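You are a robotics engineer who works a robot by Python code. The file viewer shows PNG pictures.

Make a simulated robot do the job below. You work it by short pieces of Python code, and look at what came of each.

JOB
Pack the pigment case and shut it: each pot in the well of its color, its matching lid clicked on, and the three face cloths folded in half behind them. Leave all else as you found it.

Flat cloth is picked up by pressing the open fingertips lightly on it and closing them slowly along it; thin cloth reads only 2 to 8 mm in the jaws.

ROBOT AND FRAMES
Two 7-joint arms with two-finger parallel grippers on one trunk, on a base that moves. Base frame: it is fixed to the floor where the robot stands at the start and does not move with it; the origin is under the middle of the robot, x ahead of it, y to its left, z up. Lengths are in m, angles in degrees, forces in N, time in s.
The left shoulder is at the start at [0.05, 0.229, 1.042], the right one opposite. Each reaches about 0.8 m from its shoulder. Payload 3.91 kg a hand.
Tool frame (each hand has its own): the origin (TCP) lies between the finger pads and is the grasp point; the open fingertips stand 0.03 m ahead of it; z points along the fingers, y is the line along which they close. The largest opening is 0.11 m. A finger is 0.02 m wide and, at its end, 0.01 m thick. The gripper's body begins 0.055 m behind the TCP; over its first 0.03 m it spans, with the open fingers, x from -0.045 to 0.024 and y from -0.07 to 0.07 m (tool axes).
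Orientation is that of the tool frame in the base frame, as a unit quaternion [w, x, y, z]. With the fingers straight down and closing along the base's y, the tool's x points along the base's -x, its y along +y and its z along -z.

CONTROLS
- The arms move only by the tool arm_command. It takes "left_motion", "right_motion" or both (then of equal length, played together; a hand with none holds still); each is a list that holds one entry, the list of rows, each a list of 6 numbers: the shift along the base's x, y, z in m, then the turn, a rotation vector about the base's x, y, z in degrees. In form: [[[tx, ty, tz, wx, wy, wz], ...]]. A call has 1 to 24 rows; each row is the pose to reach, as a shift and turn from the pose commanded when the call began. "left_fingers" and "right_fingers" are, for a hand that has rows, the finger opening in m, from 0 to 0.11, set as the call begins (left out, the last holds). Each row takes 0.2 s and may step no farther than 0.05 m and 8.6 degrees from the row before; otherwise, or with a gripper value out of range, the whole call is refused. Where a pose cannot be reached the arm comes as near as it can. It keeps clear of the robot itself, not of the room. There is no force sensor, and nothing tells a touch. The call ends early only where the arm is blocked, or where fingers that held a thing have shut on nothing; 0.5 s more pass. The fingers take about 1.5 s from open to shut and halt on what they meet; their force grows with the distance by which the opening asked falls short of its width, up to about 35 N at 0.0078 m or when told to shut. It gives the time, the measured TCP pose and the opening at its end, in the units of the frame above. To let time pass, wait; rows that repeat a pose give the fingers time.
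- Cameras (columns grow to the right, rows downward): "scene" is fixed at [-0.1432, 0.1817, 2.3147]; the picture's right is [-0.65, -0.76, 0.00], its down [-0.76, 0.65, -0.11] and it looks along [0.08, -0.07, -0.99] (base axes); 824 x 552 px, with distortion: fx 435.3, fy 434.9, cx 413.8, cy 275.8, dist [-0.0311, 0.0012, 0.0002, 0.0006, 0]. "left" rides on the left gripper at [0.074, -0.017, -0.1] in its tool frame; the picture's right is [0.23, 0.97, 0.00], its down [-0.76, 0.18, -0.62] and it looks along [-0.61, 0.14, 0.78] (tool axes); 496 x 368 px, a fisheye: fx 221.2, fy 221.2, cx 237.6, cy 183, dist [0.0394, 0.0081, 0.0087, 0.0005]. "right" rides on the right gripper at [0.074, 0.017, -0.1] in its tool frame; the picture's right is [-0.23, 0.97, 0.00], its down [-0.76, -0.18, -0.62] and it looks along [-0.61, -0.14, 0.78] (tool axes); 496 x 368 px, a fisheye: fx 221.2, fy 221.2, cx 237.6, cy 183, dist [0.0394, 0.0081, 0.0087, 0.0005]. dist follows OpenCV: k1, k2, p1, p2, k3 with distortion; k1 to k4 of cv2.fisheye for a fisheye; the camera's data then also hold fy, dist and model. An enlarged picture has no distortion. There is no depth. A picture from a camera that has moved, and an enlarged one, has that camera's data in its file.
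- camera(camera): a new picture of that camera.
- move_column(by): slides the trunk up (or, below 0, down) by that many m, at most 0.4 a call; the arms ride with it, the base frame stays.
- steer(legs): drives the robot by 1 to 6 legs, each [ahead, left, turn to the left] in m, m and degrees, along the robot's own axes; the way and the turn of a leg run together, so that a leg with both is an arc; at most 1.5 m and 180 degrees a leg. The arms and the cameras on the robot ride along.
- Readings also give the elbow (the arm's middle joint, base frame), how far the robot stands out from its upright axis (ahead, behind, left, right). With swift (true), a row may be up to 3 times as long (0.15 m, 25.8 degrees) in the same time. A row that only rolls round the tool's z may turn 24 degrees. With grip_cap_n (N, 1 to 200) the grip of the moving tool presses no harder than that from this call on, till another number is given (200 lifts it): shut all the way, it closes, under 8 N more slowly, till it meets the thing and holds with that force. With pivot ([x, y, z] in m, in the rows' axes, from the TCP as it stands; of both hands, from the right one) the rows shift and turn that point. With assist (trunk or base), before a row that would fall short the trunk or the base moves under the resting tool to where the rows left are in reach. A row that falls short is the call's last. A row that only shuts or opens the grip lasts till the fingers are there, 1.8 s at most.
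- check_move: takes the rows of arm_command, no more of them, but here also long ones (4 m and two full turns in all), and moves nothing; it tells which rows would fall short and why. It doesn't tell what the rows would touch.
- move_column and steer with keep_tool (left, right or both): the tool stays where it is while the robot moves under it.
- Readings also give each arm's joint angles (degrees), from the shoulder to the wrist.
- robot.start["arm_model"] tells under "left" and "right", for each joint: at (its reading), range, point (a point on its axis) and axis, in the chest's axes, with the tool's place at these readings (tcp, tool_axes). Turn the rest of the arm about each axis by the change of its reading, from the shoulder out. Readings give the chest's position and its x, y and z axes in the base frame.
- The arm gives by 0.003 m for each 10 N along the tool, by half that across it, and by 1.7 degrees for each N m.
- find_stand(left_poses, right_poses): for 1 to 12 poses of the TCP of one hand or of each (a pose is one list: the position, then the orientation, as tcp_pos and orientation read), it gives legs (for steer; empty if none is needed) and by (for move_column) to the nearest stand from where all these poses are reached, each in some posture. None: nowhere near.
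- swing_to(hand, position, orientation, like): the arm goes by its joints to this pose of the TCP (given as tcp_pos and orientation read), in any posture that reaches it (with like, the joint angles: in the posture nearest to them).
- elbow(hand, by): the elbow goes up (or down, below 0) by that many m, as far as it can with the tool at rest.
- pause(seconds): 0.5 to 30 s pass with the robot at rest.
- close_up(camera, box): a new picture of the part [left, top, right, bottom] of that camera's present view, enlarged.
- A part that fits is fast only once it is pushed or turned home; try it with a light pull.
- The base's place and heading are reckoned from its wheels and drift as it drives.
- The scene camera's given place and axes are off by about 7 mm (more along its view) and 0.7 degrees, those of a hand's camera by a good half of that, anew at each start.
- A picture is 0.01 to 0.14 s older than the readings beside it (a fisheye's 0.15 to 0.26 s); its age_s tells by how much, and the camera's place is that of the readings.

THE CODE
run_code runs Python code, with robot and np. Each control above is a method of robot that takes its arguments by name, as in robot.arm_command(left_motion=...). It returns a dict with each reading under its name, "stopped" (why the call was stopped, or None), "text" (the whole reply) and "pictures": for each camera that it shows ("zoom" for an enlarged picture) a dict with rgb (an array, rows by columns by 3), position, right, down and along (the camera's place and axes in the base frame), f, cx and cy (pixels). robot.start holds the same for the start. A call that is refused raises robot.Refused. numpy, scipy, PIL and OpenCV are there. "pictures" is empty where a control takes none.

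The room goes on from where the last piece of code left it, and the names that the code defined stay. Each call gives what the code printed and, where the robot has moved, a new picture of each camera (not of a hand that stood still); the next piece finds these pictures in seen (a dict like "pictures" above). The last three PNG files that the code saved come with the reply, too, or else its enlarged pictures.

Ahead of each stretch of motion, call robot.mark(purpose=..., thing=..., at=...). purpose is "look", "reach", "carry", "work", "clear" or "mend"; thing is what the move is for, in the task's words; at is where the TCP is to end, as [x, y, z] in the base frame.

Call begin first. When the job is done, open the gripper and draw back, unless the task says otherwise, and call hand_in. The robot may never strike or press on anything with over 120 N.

Request:
begin()

```text
The code runs in /workdir/runs/start0.
t: 0.0
left_tcp_pos: [0.3439, 0.2371, 1.1886]
left_orientation: [0.003, 0.001, 1.0, 0.0]
left_width: 0.11
left_joint angles: [-13.7, 140.2, 50.4, 93.9, 142.7, -105.7, 41.1]
left_elbow: [0.1209, 0.415, 1.28]
right_tcp_pos: [0.3458, -0.051, 1.1465]
right_orientation: [-0.003, 0.0, 1.0, 0.002]
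right_width: 0.11
right_joint angles: [145.0, 20.8, -103.4, 91.6, -38.8, 97.3, -112.1]
right_elbow: [0.224, -0.3208, 1.2832]
trunk travel left (down, up): [-0.262, 0.241]
robot x, y, heading: [0.0017, -0.0025, 0.1]
stands out: [0.39, 0.3, 0.49, 0.38]
chest position: [0.0001, -0.0001, 1.0424]
chest axes: [[1.0, 0.0, 0.0], [0.0, 1.0, 0.0], [0.0, 0.0, 1.0]]
at 0 s; pictures: scene, right, left
```

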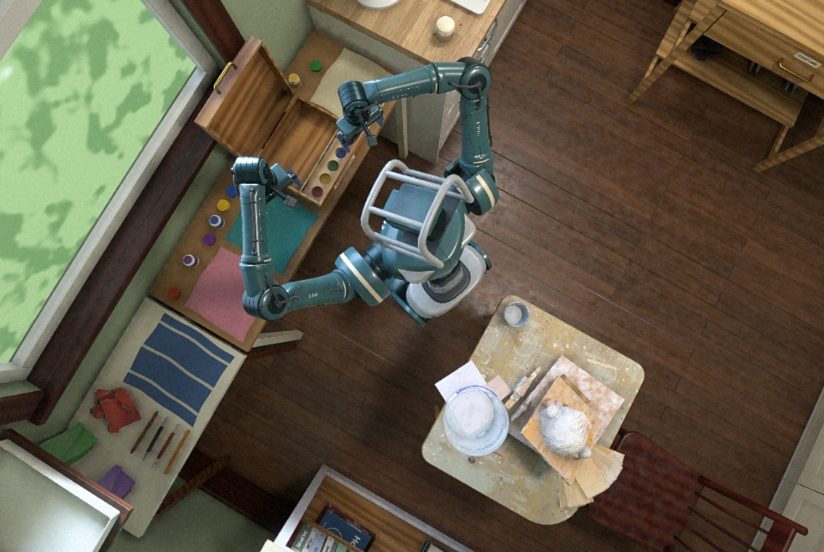

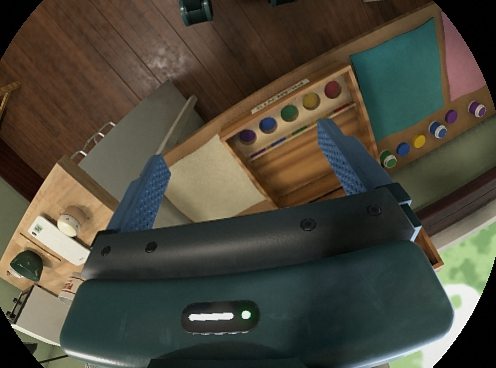

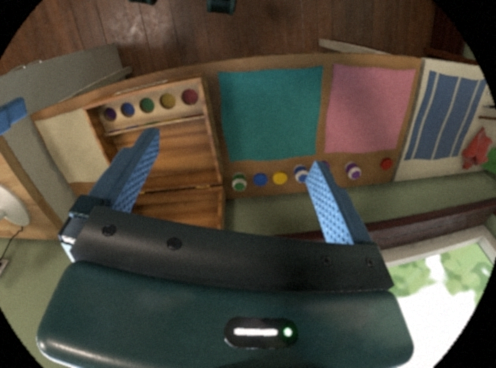

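```python
import numpy as np, cv2
from PIL import Image
print(robot.start.keys())
for k,v in robot.start['pictures'].items():
    print(k,{a:(b if a!='rgb' else b.shape) for a,b in v.items()})
print(robot.start['arm_model'])
z1=robot.close_up(camera='scene',box=[140,20,420,360])
z2=robot.close_up(camera='scene',box=[240,20,400,180])
z3=robot.close_up(camera='scene',box=[140,170,320,350])
```

```text
dict_keys(['stopped', 'text', 't', 'left_tcp_pos', 'left_orientation', 'left_width', 'left_joint angles', 'left_elbow', 'right_tcp_pos', 'right_orientation', 'right_width', 'right_joint angles', 'right_elbow', 'trunk travel left (down, up)', 'robot x, y, heading', 'stands out', 'chest position', 'chest axes', 'pictures', 'arm_model'])
scene {'position': array([-0.1432,  0.1817,  2.3147]), 'right': array([-0.6502, -0.7597,  0.    ]), 'down': array([-0.7551,  0.6462, -0.1106]), 'along': array([ 0.0841, -0.0719, -0.9939]), 'f': 435.3, 'cx': 413.8, 'cy': 275.8, 'fy': 434.9, 'dist': array([-0.0311,  0.0012,  0.0002,  0.0006,  0.    ]), 'model': 'radial', 'age_s': 0.114, 'rgb': (552, 824, 3)}
right {'position': array([ 0.2722, -0.035 ,  1.2474]), 'right': array([0.2274, 0.9738, 0.0026]), 'down': array([ 0.7648, -0.1802,  0.6185]), 'along': array([ 0.6027, -0.1387, -0.7858]), 'f': 221.2, 'cx': 237.6, 'cy': 183.0, 'fy': 221.2, 'dist': array([0.0394, 0.0081, 0.0087, 0.0005]), 'model': 'fisheye', 'age_s': 0.176, 'rgb': (368, 496, 3)}
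left {'position': array([0.2686, 0.2191, 1.2874]), 'right': array([-2.249e-01,  9.743e-01, -5.000e-04]), 'down': array([0.758 , 0.1754, 0.6282]), 'along': array([ 0.6122,  0.1409, -0.7781]), 'f': 221.2, 'cx': 237.6, 'cy': 183.0, 'fy': 221.2, 'dist': array([0.0394, 0.0081, 0.0087, 0.0005]), 'model': 'fisheye', 'age_s': 0.175, 'rgb': (368, 496, 3)}
{'left': {'at': [-13.73, 140.24, 50.36, 93.94, 142.68, -105.67, 41.12], 'range': [[-66.0, 170.0], [-23.0, 147.0], [-147.0, 147.0], [2.0, 144.0], [-164.0, 164.0], [-115.0, 115.0], [-172.0, 172.0]], 'point': [[0.05, 0.1646, 0.0], [0.05, 0.229, 0.0], [0.067, 0.2885, 0.0695], [0.1213, 0.4154, 0.238], [0.1953, 0.3665, 0.2798], [0.3426, 0.237, 0.3359], [0.343, 0.237, 0.2809]], 'axis': [[0.0, -1.0, 0.0], [0.9714, 0.0, -0.2373], [-0.1824, -0.6396, -0.7468], [0.6513, 0.4904, -0.5791], [-0.7223, 0.6345, -0.275], [-0.6589, -0.7522, -0.0048], [-0.007, -0.0003, 1.0]], 'slides': [False, False, False, False, False, False, False], 'tcp': [0.344, 0.2371, 0.1459], 'tool_axes': [[-1.0, 0.0017, -0.007], [0.0017, 1.0, 0.0003], [0.007, 0.0003, -1.0]]}, 'right': {'at': [145.0, 20.78, -103.41, 91.61, -38.76, 97.28, -112.05], 'range': [[-66.0, 170.0], [-23.0, 147.0], [-147.0, 147.0], [2.0, 144.0], [-164.0, 164.0], [-115.0, 115.0], [-172.0, 172.0]], 'point': [[0.05, -0.1646, 0.0], [0.05, -0.229, 0.0], [0.0999, -0.262, 0.0712], [0.224, -0.3208, 0.2404], [0.2707, -0.2391, 0.2681], [0.3468, -0.0516, 0.2942], [0.3465, -0.0515, 0.2392]], 'axis': [[0.0, -1.0, 0.0], [0.8191, 0.0, -0.5736], [0.5363, -0.3548, 0.7658], [-0.7496, 0.2168, 0.6254], [0.3726, 0.9191, 0.128], [-0.927, 0.375, 0.0058], [-0.0049, 0.0034, -1.0]], 'slides': [False, False, False, False, False, False, False], 'tcp': [0.3458, -0.051, 0.1042], 'tool_axes': [[-1.0, -0.0005, 0.0049], [-0.0005, 1.0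, 0.0034], [-0.0049, 0.0034, -1.0]]}}
at 0 s; pictures: 002_zoom.png, 003_zoom.png, 004_zoom.png
```

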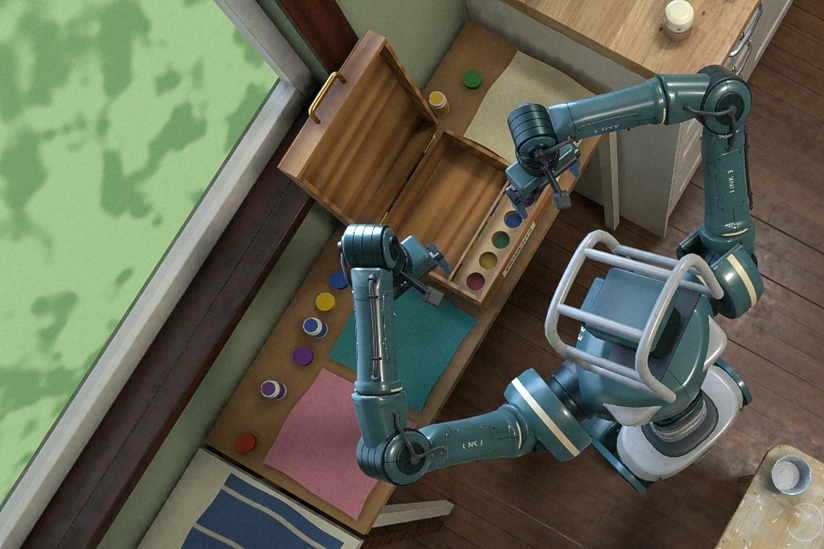

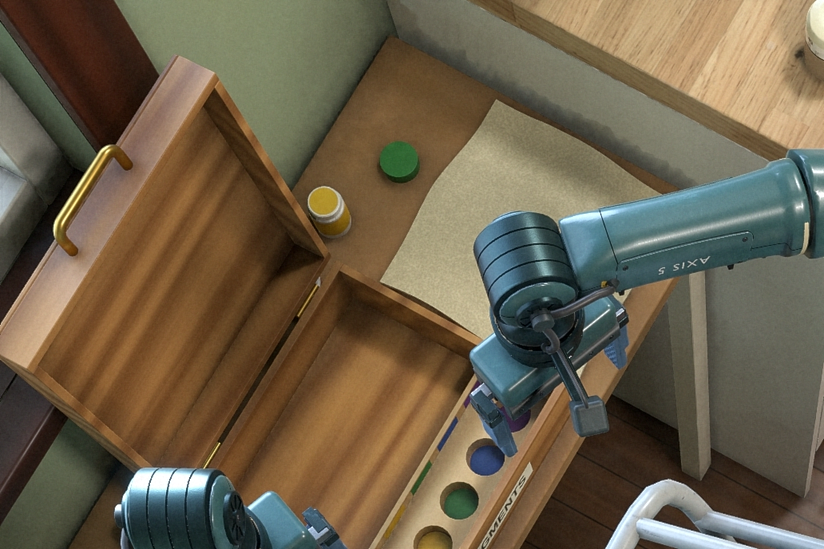

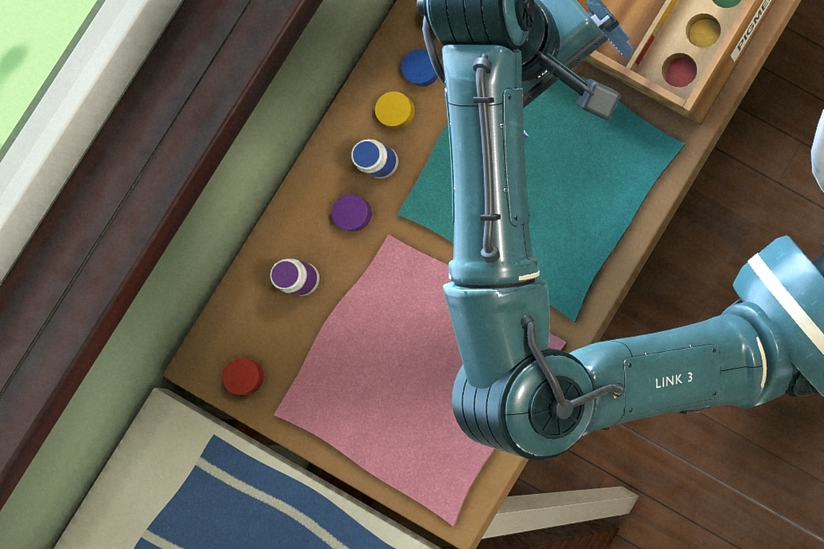

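```python
S0=robot.start['pictures']
zl=robot.close_up(camera='left',box=[20,40,250,240])
zl2=robot.close_up(camera='left',box=[205,40,435,220])
zr=robot.close_up(camera='right',box=[150,40,400,230])
for z in (z1,z2,z3,zl,zl2,zr):
    print({a:(b if a!='rgb' else b.shape) for a,b in z['pictures']['zoom'].items()})
```

```text
{'position': array([-0.1432,  0.1817,  2.3147]), 'right': array([-0.6502, -0.7597,  0.    ]), 'down': array([-0.7551,  0.6462, -0.1106]), 'along': array([ 0.0841, -0.0719, -0.9939]), 'f': 687.0, 'cx': 628.7, 'cy': 414.3, 'age_s': 0.114, 'rgb': (549, 824, 3)}
{'position': array([-0.1432,  0.1817,  2.3147]), 'right': array([-0.6502, -0.7597,  0.    ]), 'down': array([-0.7551,  0.6462, -0.1106]), 'along': array([ 0.0841, -0.0719, -0.9939]), 'f': 1455.2, 'cx': 730.7, 'cy': 870.4, 'age_s': 0.114, 'rgb': (549, 824, 3)}
{'position': array([-0.1432,  0.1817,  2.3147]), 'right': array([-0.6502, -0.7597,  0.    ]), 'down': array([-0.7551,  0.6462, -0.1106]), 'along': array([ 0.0841, -0.0719, -0.9939]), 'f': 1307.4, 'cx': 970.7, 'cy': 323.0, 'age_s': 0.114, 'rgb': (549, 824, 3)}
{'position': array([0.2686, 0.2191, 1.2874]), 'right': array([-2.249e-01,  9.743e-01, -5.000e-04]), 'down': array([0.758 , 0.1754, 0.6282]), 'along': array([ 0.6122,  0.1409, -0.7781]), 'f': 294.2, 'cx': 477.0, 'cy': 350.5, 'age_s': 0.175, 'rgb': (496, 496, 3)}
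{'position': array([0.2686, 0.2191, 1.2874]), 'right': array([-2.249e-01,  9.743e-01, -5.000e-04]), 'down': array([0.758 , 0.1754, 0.6282]), 'along': array([ 0.6122,  0.1409, -0.7781]), 'f': 322.6, 'cx': 54.4, 'cy': 372.3, 'age_s': 0.175, 'rgb': (496, 496, 3)}
{'position': array([ 0.2722, -0.035 ,  1.2474]), 'right': array([0.2274, 0.9738, 0.0026]), 'down': array([ 0.7648, -0.1802,  0.6185]), 'along': array([ 0.6027, -0.1387, -0.7858]), 'f': 332.4, 'cx': 158.1, 'cy': 353.8, 'age_s': 0.176, 'rgb': (496, 496, 3)}
at 0 s; pictures: 005_zoom.png, 006_zoom.png, 007_zoom.png
```

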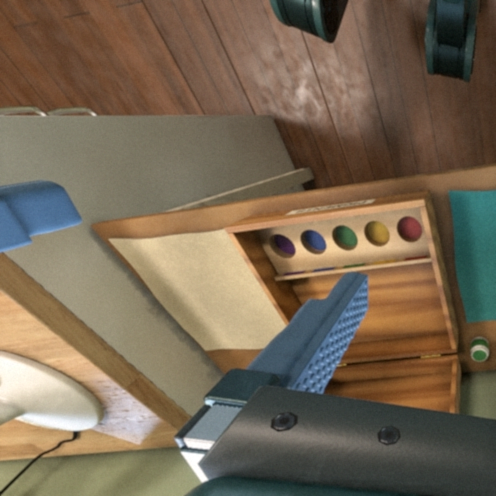

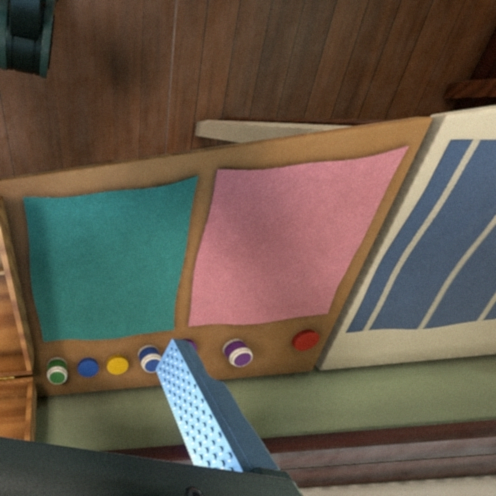

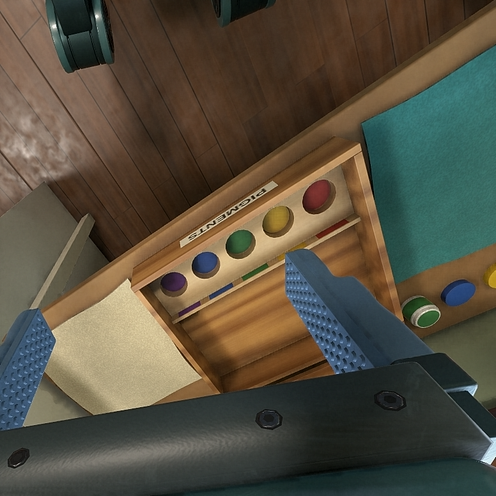

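```python
from scipy.spatial.transform import Rotation as Rot
def ray(p,u,v):
    model=p.get('model',None)
    fx=p['f']; fy=p.get('fy',fx)
    K=np.array([[fx,0,p['cx']],[0,fy,p['cy']],[0,0,1.]])
    pt=np.array([[[u,v]]],float)
    if model=='fisheye':
        x,y=cv2.fisheye.undistortPoints(pt,K,np.array(p['dist'],float).reshape(4,1))[0,0]
    elif model=='radial':
        x,y=cv2.undistortPoints(pt,K,np.array(p['dist'],float))[0,0]
    else:
        x=(u-p['cx'])/fx; y=(v-p['cy'])/fy
    d=x*np.array(p['right'])+y*np.array(p['down'])+np.array(p['along'])
    return np.array(p['position'],float), d/np.linalg.norm(d)
def onz(p,u,v,z):
    o,d=ray(p,u,v); return o+d*(z-o[2])/d[2]
def proj(p,P):
    P=np.atleast_2d(np.array(P,float))-np.array(p['position'])
    C=np.stack([P@np.array(p['right']),P@np.array(p['down']),P@np.array(p['along'])],1)
    model=p.get('model',None); fx=p['f']; fy=p.get('fy',fx)
    if model=='fisheye':
        r=np.hypot(C[:,0],C[:,1]); th=np.arctan2(r,C[:,2]); k=p['dist']
        td=th*(1+k[0]*th**2+k[1]*th**4+k[2]*th**6+k[3]*th**8)
        s=td/np.maximum(r,1e-12)
        return np.stack([fx*C[:,0]*s+p['cx'],fy*C[:,1]*s+p['cy']],1)
    x=C[:,0]/C[:,2]; y=C[:,1]/C[:,2]
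    if model=='radial':
        k1,k2,p1,p2,k3=p['dist']; r2=x*x+y*y; g=1+k1*r2+k2*r2**2+k3*r2**3
        x,y=x*g+2*p1*x*y+p2*(r2+2*x*x), y*g+p1*(r2+2*y*y)+2*p2*x*y
    return np.stack([fx*x+p['cx'],fy*y+p['cy']],1)
def tri(obs):
    A=np.zeros((3,3)); b=np.zeros(3); rs=[]
    for p,u,v in obs:
        o,d=ray(p,u,v); M=np.eye(3)-np.outer(d,d); A+=M; b+=M@o; rs.append((o,M))
    X=np.linalg.solve(A,b)
    return X,[round(float(np.linalg.norm(M@(X-o))),4) for o,M in rs]
np.set_printoptions(precision=4,suppress=True)
Z=lambda r:r['pictures']['zoom']
z1,z2,z3,zl,zl2,zr=[Z(z) for z in (z1,z2,z3,zl,zl2,zr)]
print('blue lid',tri([(z3,420,67),(zl2,88,367),(zr,458,293)]))
print('yellow lid',tri([(z3,393,108),(zl2,118,366)]))
print('red lid',tri([(z3,241,376),(zl2,305,340)]))
print('red well',tri([(z3,679,70),(zl,410,229),(zr,319,196)]))
print('yellow well',tri([(z3,704,31),(zl,377,233),(zr,278,221)]))
print('teal corner',tri([(z3,685,143),(zl2,24,197),(zr,363,123)]))
print('teal corner',tri([(z3,576,321),(zl2,199,177)]))
print('pink corner',tri([(z3,275,413),(zl2,329,313)]))
print('pink corner',tri([(z3,454,526),(zl2,409,146)]))
print('pink corner',tri([(z3,388,235),(zl2,189,325)]))
za=Z(robot.close_up(camera='scene',box=[270,25,370,115]))
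zb=Z(robot.close_up(camera='scene',box=[265,100,375,215]))
zc=Z(robot.close_up(camera='right',box=[220,60,360,170]))
```

```text
blue lid (array([0.6446, 0.3768, 0.7713]), [0.0138, 0.0015, 0.015])
yellow lid (array([0.6393, 0.4346, 0.7648]), [0.0052, 0.0052])
red lid (array([0.4988, 0.7689, 0.7635]), [0.0046, 0.0046])
red well (array([0.4323, 0.1424, 0.795 ]), [0.0108, 0.0046, 0.0127])
yellow well (array([0.4519, 0.0904, 0.7924]), [0.0106, 0.0042, 0.0118])
teal corner (array([0.3648, 0.1929, 0.7836]), [0.0087, 0.0064, 0.0117])
teal corner (array([0.2909, 0.4231, 0.7846]), [0.0007, 0.0007])
pink corner (array([0.4347, 0.761 , 0.7728]), [0.004, 0.004])
pink corner (array([0.1983, 0.6839, 0.7678]), [0.001, 0.001])
pink corner (array([0.5179, 0.5321, 0.7664]), [0.0051, 0.0051])
at 0 s; pictures: 008_zoom.png, 009_zoom.png, 010_zoom.png
```

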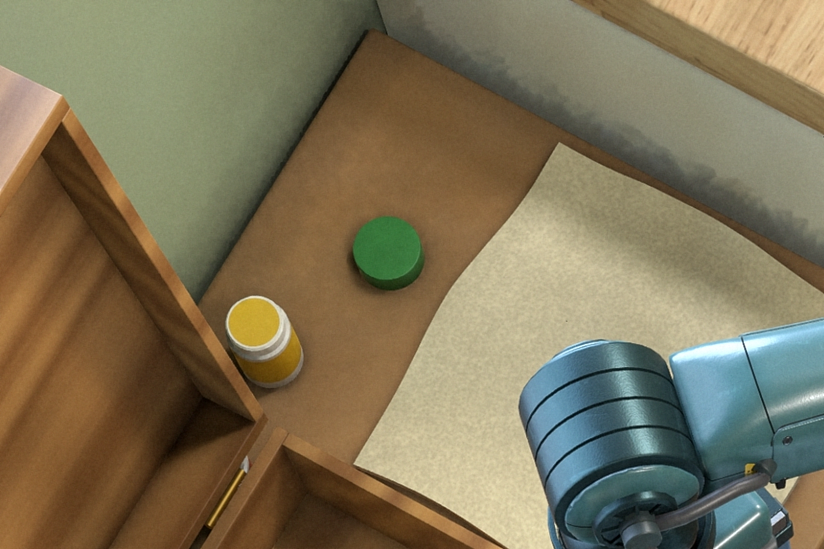

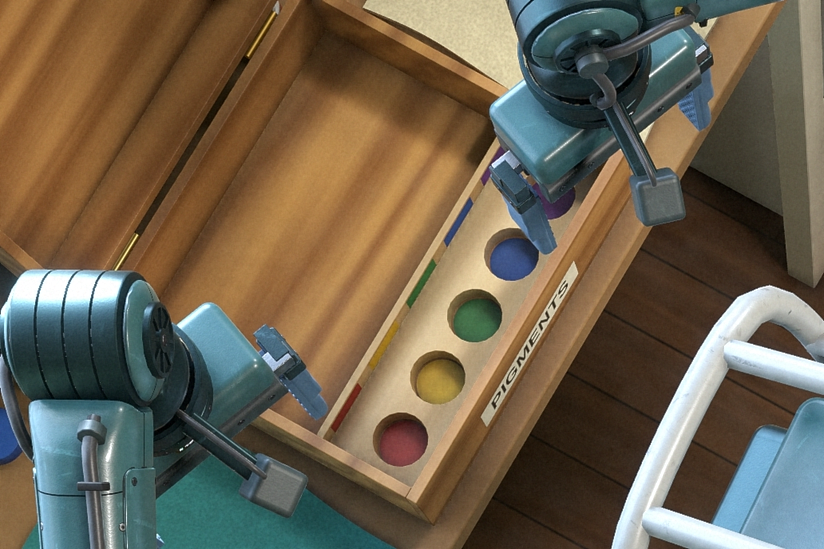

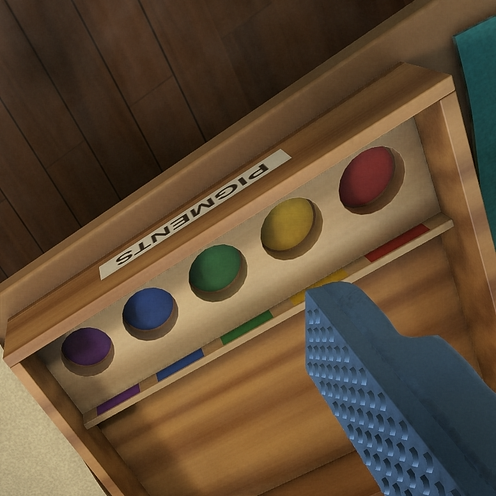

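```python
a=Z(robot.close_up(camera='scene',box=[410,280,660,540]))
b=Z(robot.close_up(camera='scene',box=[20,290,270,550]))
c=Z(robot.close_up(camera='scene',box=[290,0,540,170]))
```

```text
at 0 s; pictures: 011_zoom.png, 012_zoom.png, 013_zoom.png
```

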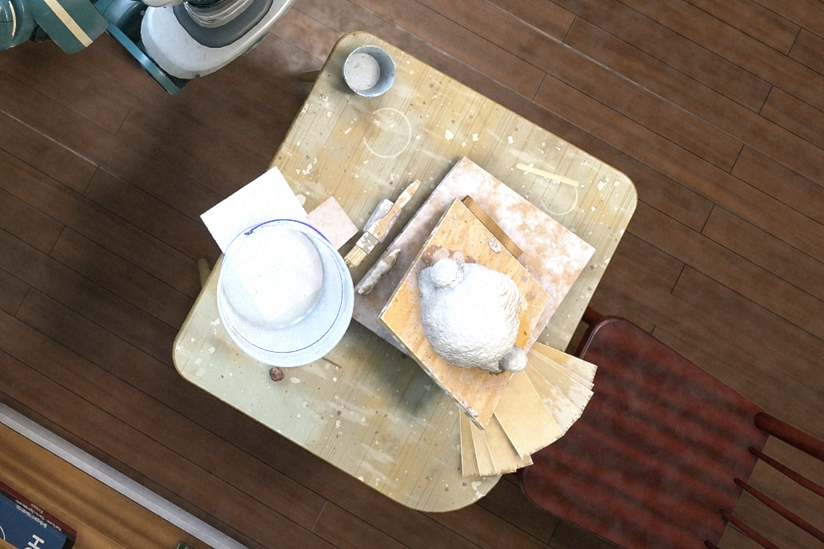

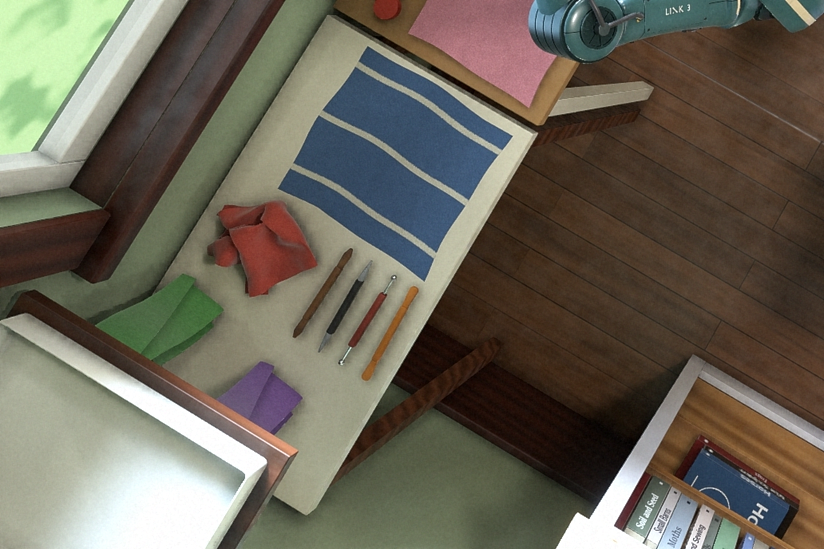

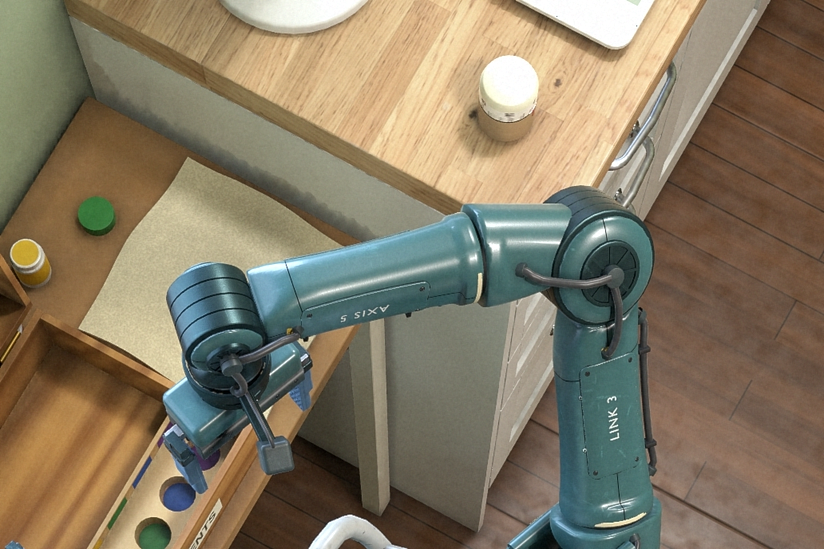

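```python
def ortho(p,z,x0,x1,y0,y1,res=0.0015,grid=0.1):
    xs=np.arange(x1,x0,-res); ys=np.arange(y1,y0,-res)
    X,Y=np.meshgrid(xs,ys,indexing='ij')
    P=np.stack([X.ravel(),Y.ravel(),np.full(X.size,z)],1)
    uv=proj(p,P).reshape(X.shape+(2,)).astype(np.float32)
    im=cv2.remap(np.ascontiguousarray(p['rgb']),uv[...,0],uv[...,1],cv2.INTER_CUBIC)
    if grid:
        for x in np.arange(np.ceil(x0/grid)*grid,x1,grid):
            r=int(round((x1-x)/res)); cv2.line(im,(0,r),(8,r),(255,255,0),1); cv2.putText(im,'%.2f'%x,(10,r+4),0,0.4,(255,255,0),1)
        for y in np.arange(np.ceil(y0/grid)*grid,y1,grid):
            c=int(round((y1-y)/res)); cv2.line(im,(c,0),(c,8),(255,255,0),1); cv2.putText(im,'%.2f'%y,(c-15,20),0,0.4,(255,255,0),1)
    return im
def save(im,n): Image.fromarray(np.ascontiguousarray(im)).save(n)
save(ortho(z1,0.76,0.1,0.95,-0.6,0.9,res=0.0013),'o1.png')
save(ortho(S0['left'],0.76,0.1,0.95,-0.6,0.9,res=0.0013),'o2.png')
save(ortho(S0['right'],0.76,0.1,0.95,-0.6,0.9,res=0.0013),'o3.png')
```

```text
at 0 s; pictures: o1.png, o2.png, o3.png
```

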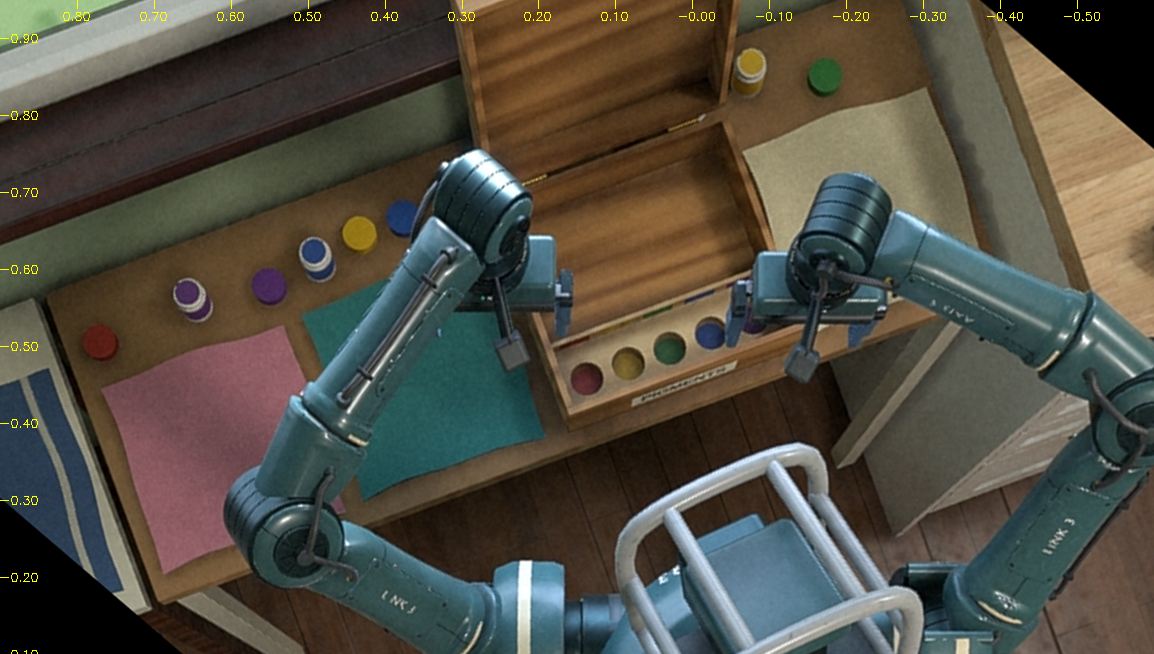

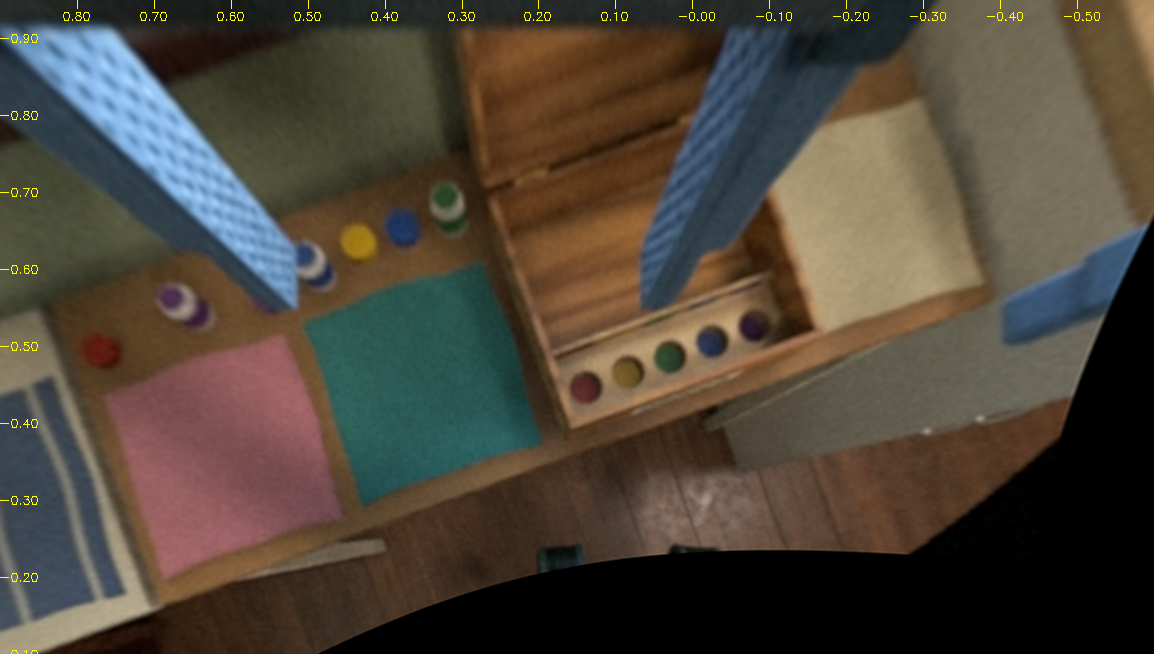

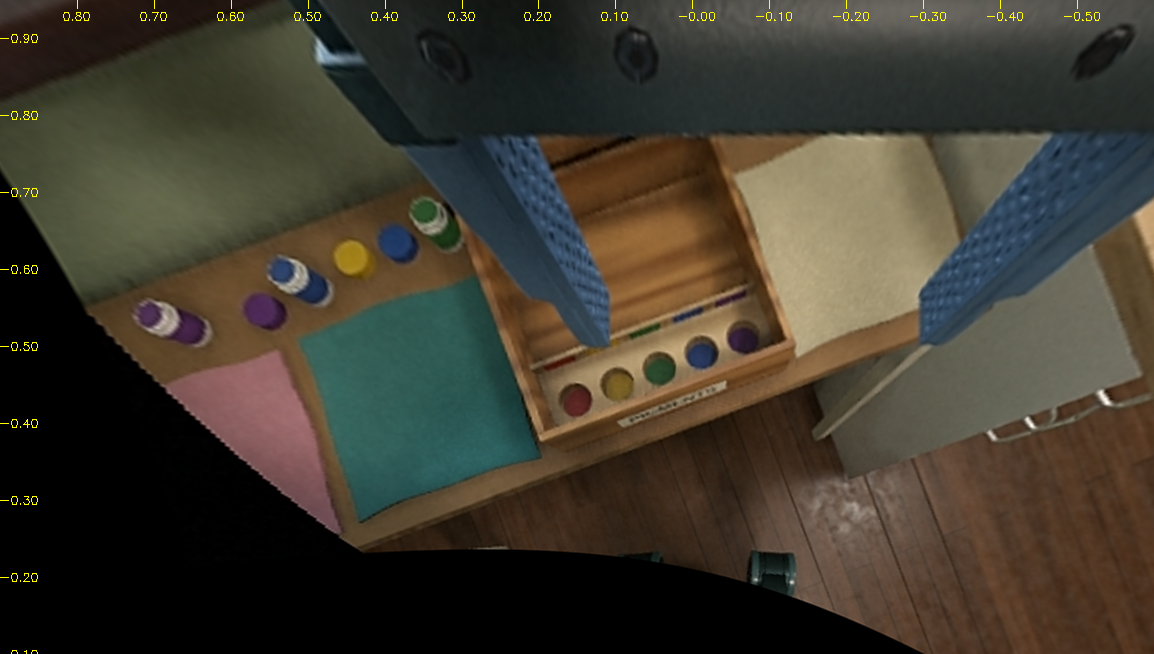

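```python
def zoom(cam,box): return Z(robot.close_up(camera=cam,box=[int(round(b)) for b in box]))
def up(p,s):
    q=dict(p); q['rgb']=cv2.resize(p['rgb'],None,fx=s,fy=s,interpolation=cv2.INTER_CUBIC)
    q['f']=p['f']*s; q['cx']=(p['cx']+0.5)*s-0.5; q['cy']=(p['cy']+0.5)*s-0.5
    if 'fy' in p: q['fy']=p['fy']*s
    return q
zd=zoom('scene',[160,180,260,270])
ze=zoom('scene',[190,30,330,140])
zf=zoom('right',[345,70,495,190])
for z in (za,zb,zc,zd,ze,zf): print(z['f'],z['cx'],z['cy'],z['rgb'].shape)
```

```text
2569.9 973.1 1504.0 (549, 824, 3)
2048.2 856.8 836.0 (549, 824, 3)
650.3 57.0 487.6 (496, 496, 3)
2619.6 1650.9 584.6 (549, 824, 3)
2091.9 1163.0 1205.6 (549, 824, 3)
225.9 11.5 484.2 (496, 496, 3)
at 0 s; pictures: 014_zoom.png, 015_zoom.png, 016_zoom.png
```

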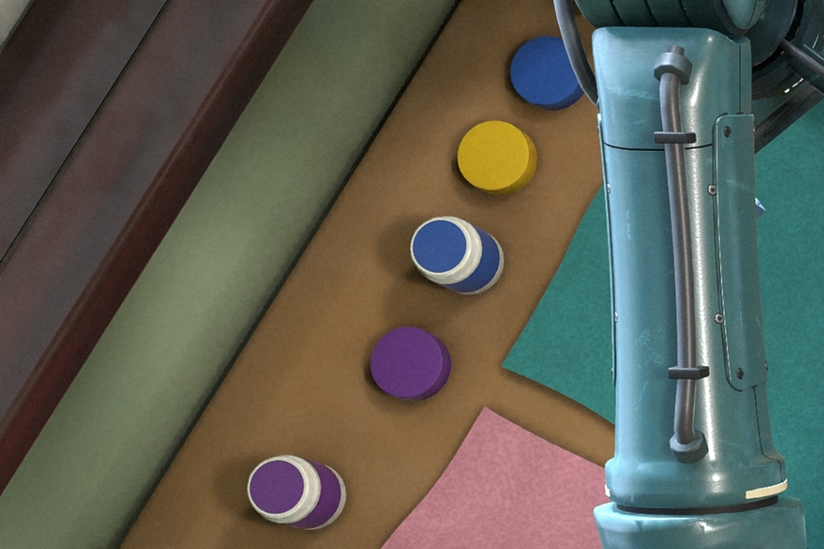

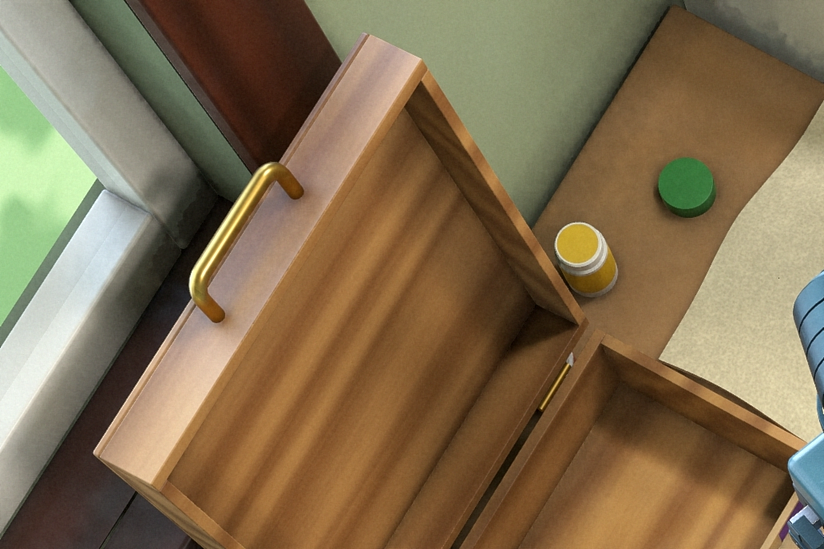

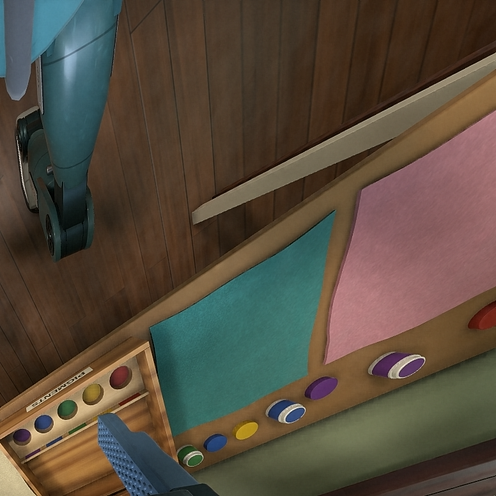

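```python
def Rq(q): return Rot.from_quat([q[1],q[2],q[3],q[0]]).as_matrix()
def Qr(R):
    q=Rot.from_matrix(R).as_quat(); return [float(q[3]),float(q[0]),float(q[1]),float(q[2])]
st=robot.start
def draw(p,polys,name,s=1,crop=None):
    q=up(p,s) if s!=1 else p
    im=np.ascontiguousarray(q['rgb']).copy()
    for P,col in polys:
        uv=proj(q,P)
        if len(uv)==1:
            cv2.drawMarker(im,tuple(int(round(t)) for t in uv[0]),col,cv2.MARKER_CROSS,9,1)
        else:
            cv2.polylines(im,[np.round(uv*16).astype(np.int32)],False,col,1,cv2.LINE_AA,4)
    if crop is not None: im=im[int(crop[1]*s):int(crop[3]*s),int(crop[0]*s):int(crop[2]*s)]
    save(im,name)
def fingerpolys(pos,R,w):
    out=[]
    for sg in (1,-1):
        loc=np.array([[-.01,sg*w/2,.03],[.01,sg*w/2,.03],[.01,sg*(w/2+.01),.03],[-.01,sg*(w/2+.01),.03],[-.01,sg*w/2,.03]])
        out.append((loc@R.T+np.array(pos),(255,0,0)))
    return out
pl=fingerpolys(st['left_tcp_pos'],Rq(st['left_orientation']),.11)+fingerpolys(st['right_tcp_pos'],Rq(st['right_orientation']),.11)
draw(zb,pl,'a.png',s=1.5)
draw(S0['left'],pl,'b.png',s=2.4)
draw(S0['right'],pl,'c.png',s=2.4)
```

```text
at 0 s; pictures: a.png, b.png, c.png
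```

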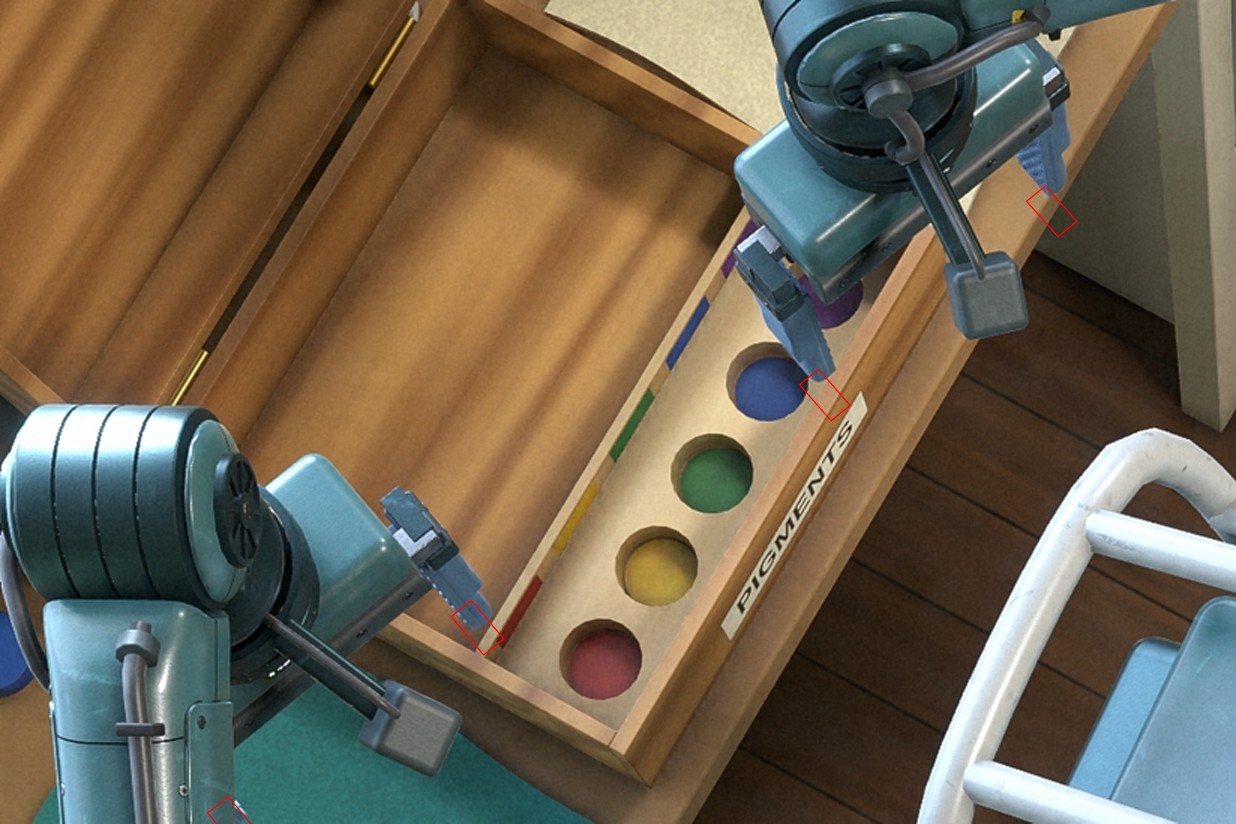

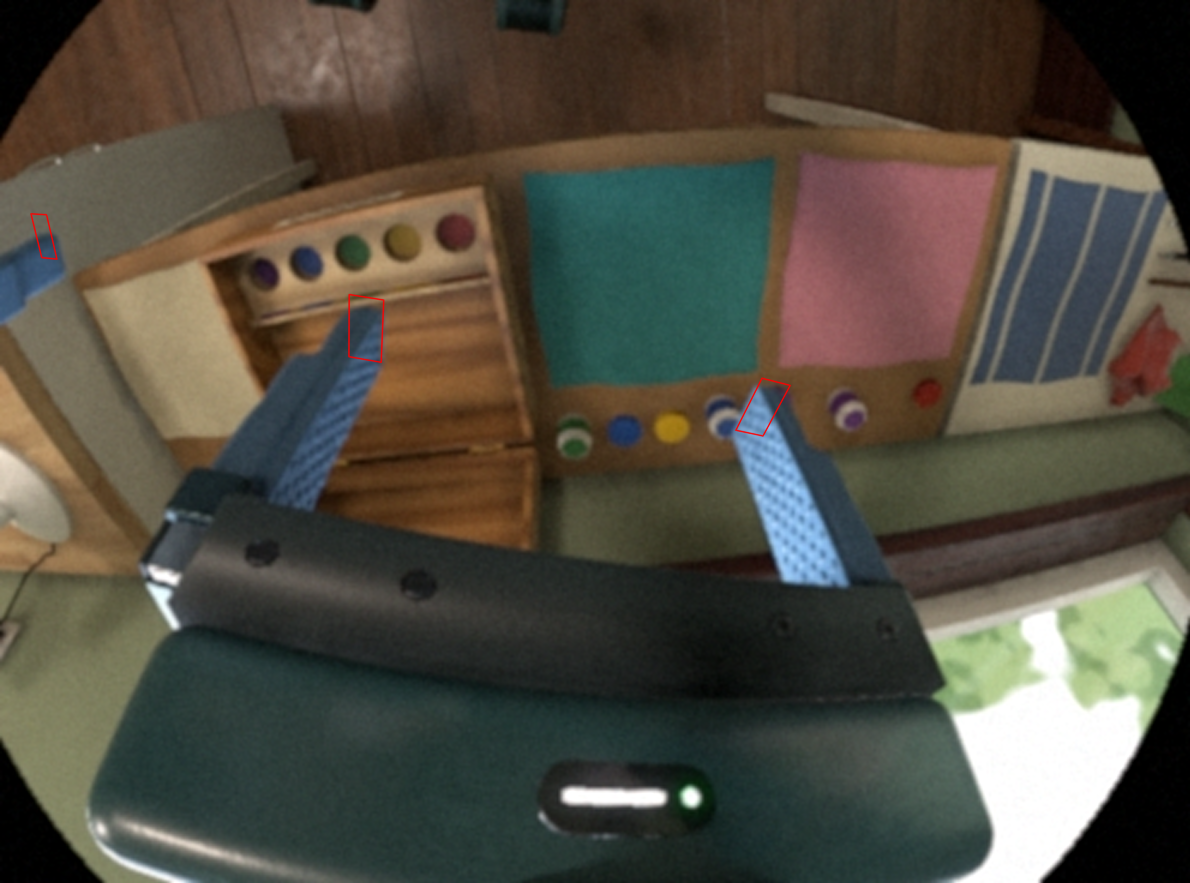

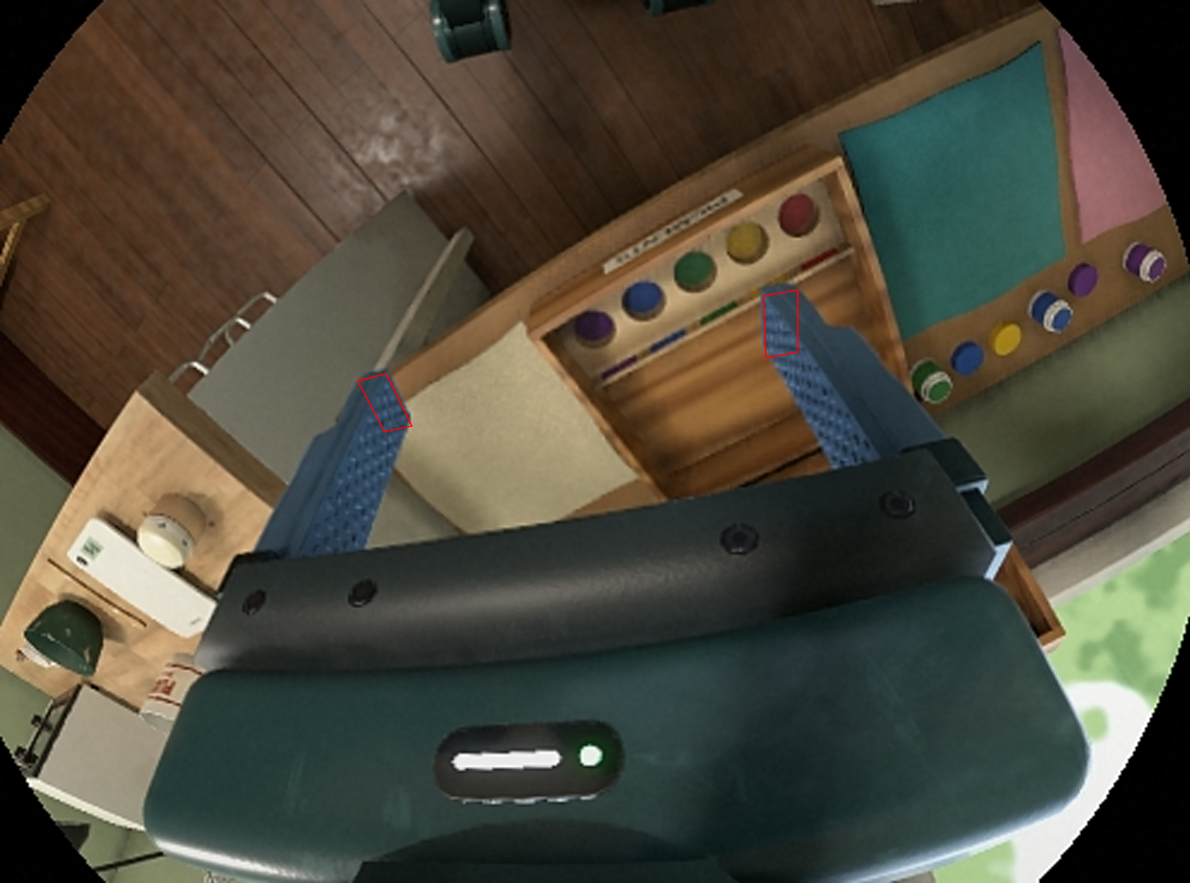

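```python
zg=zoom('scene',[285,150,345,215])
zh=zoom('scene',[260,75,345,135])
zi=zoom('right',[310,60,380,130])
for z in (zg,zh,zi): print(z['f'],z['cx'],z['cy'],z['rgb'].shape)
def height(p,top,bot,zb_):
    B=onz(p,*bot,zb_); o,d=ray(p,*top)
    t=np.dot(B[:2]-o[:2],d[:2])/np.dot(d[:2],d[:2]); T=o+t*d
    return B,T
print(height(zb,(410,497),(432,523),0.76))
print(height(zd,(439,245),(471,261),0.76))
print(height(zd,(277,485),(313,495),0.76))
print(height(za,(253,321),(271,356),0.76))
```

```text
3638.0 1241.5 1058.6 (549, 824, 3)
3870.6 1411.6 1807.8 (549, 824, 3)
1049.6 -361.0 750.2 (496, 496, 3)
(array([0.3888, 0.1609, 0.76  ]), array([0.3889, 0.1618, 0.8354]))
(array([0.6026, 0.4838, 0.76  ]), array([0.6025, 0.4841, 0.8017]))
(array([0.5508, 0.6433, 0.76  ]), array([0.5508, 0.6435, 0.8013]))
(array([ 0.8429, -0.0702,  0.76  ]), array([ 0.843 , -0.0697,  0.7998]))
at 0 s; pictures: 017_zoom.png, 018_zoom.png, 019_zoom.png
```

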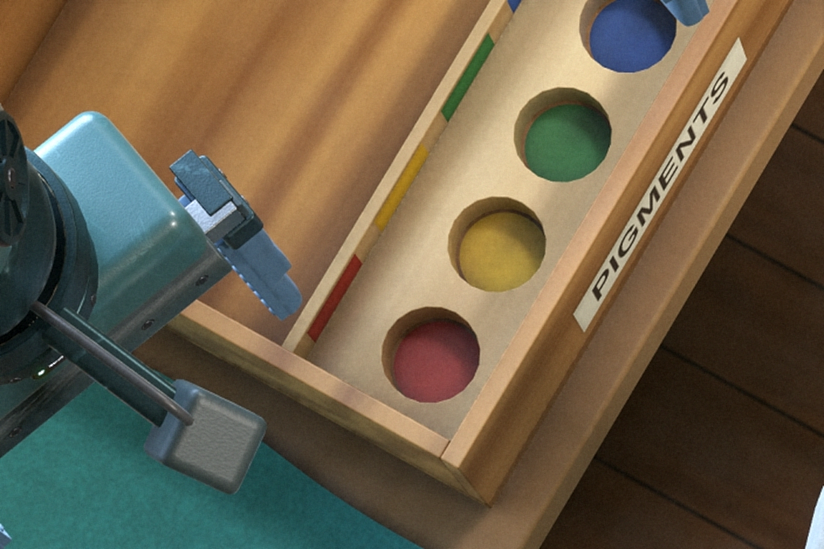

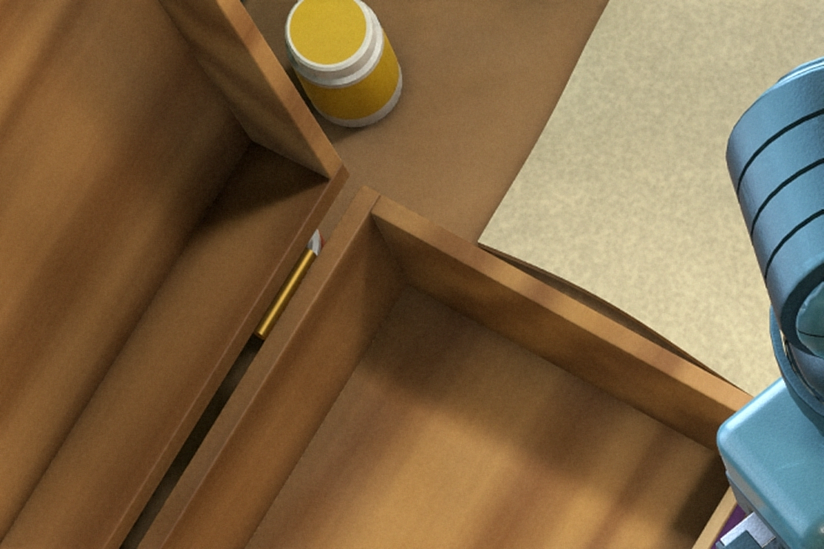

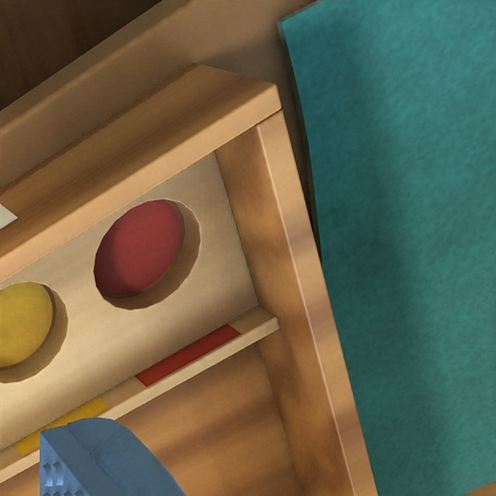

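```python
print(height(zg,(455,466),(489,506),0.76))
save(up(zg,2)['rgb'][500:1098,500:1400],'a.png')
save(up(zi,2)['rgb'],'b.png')
zj=zoom('right',[215,110,275,170])
save(up(zj,2)['rgb'],'c.png')
```

```text
(array([0.3871, 0.1611, 0.76  ]), array([0.3871, 0.162 , 0.8261]))
at 0 s; pictures: a.png, b.png, c.png
```

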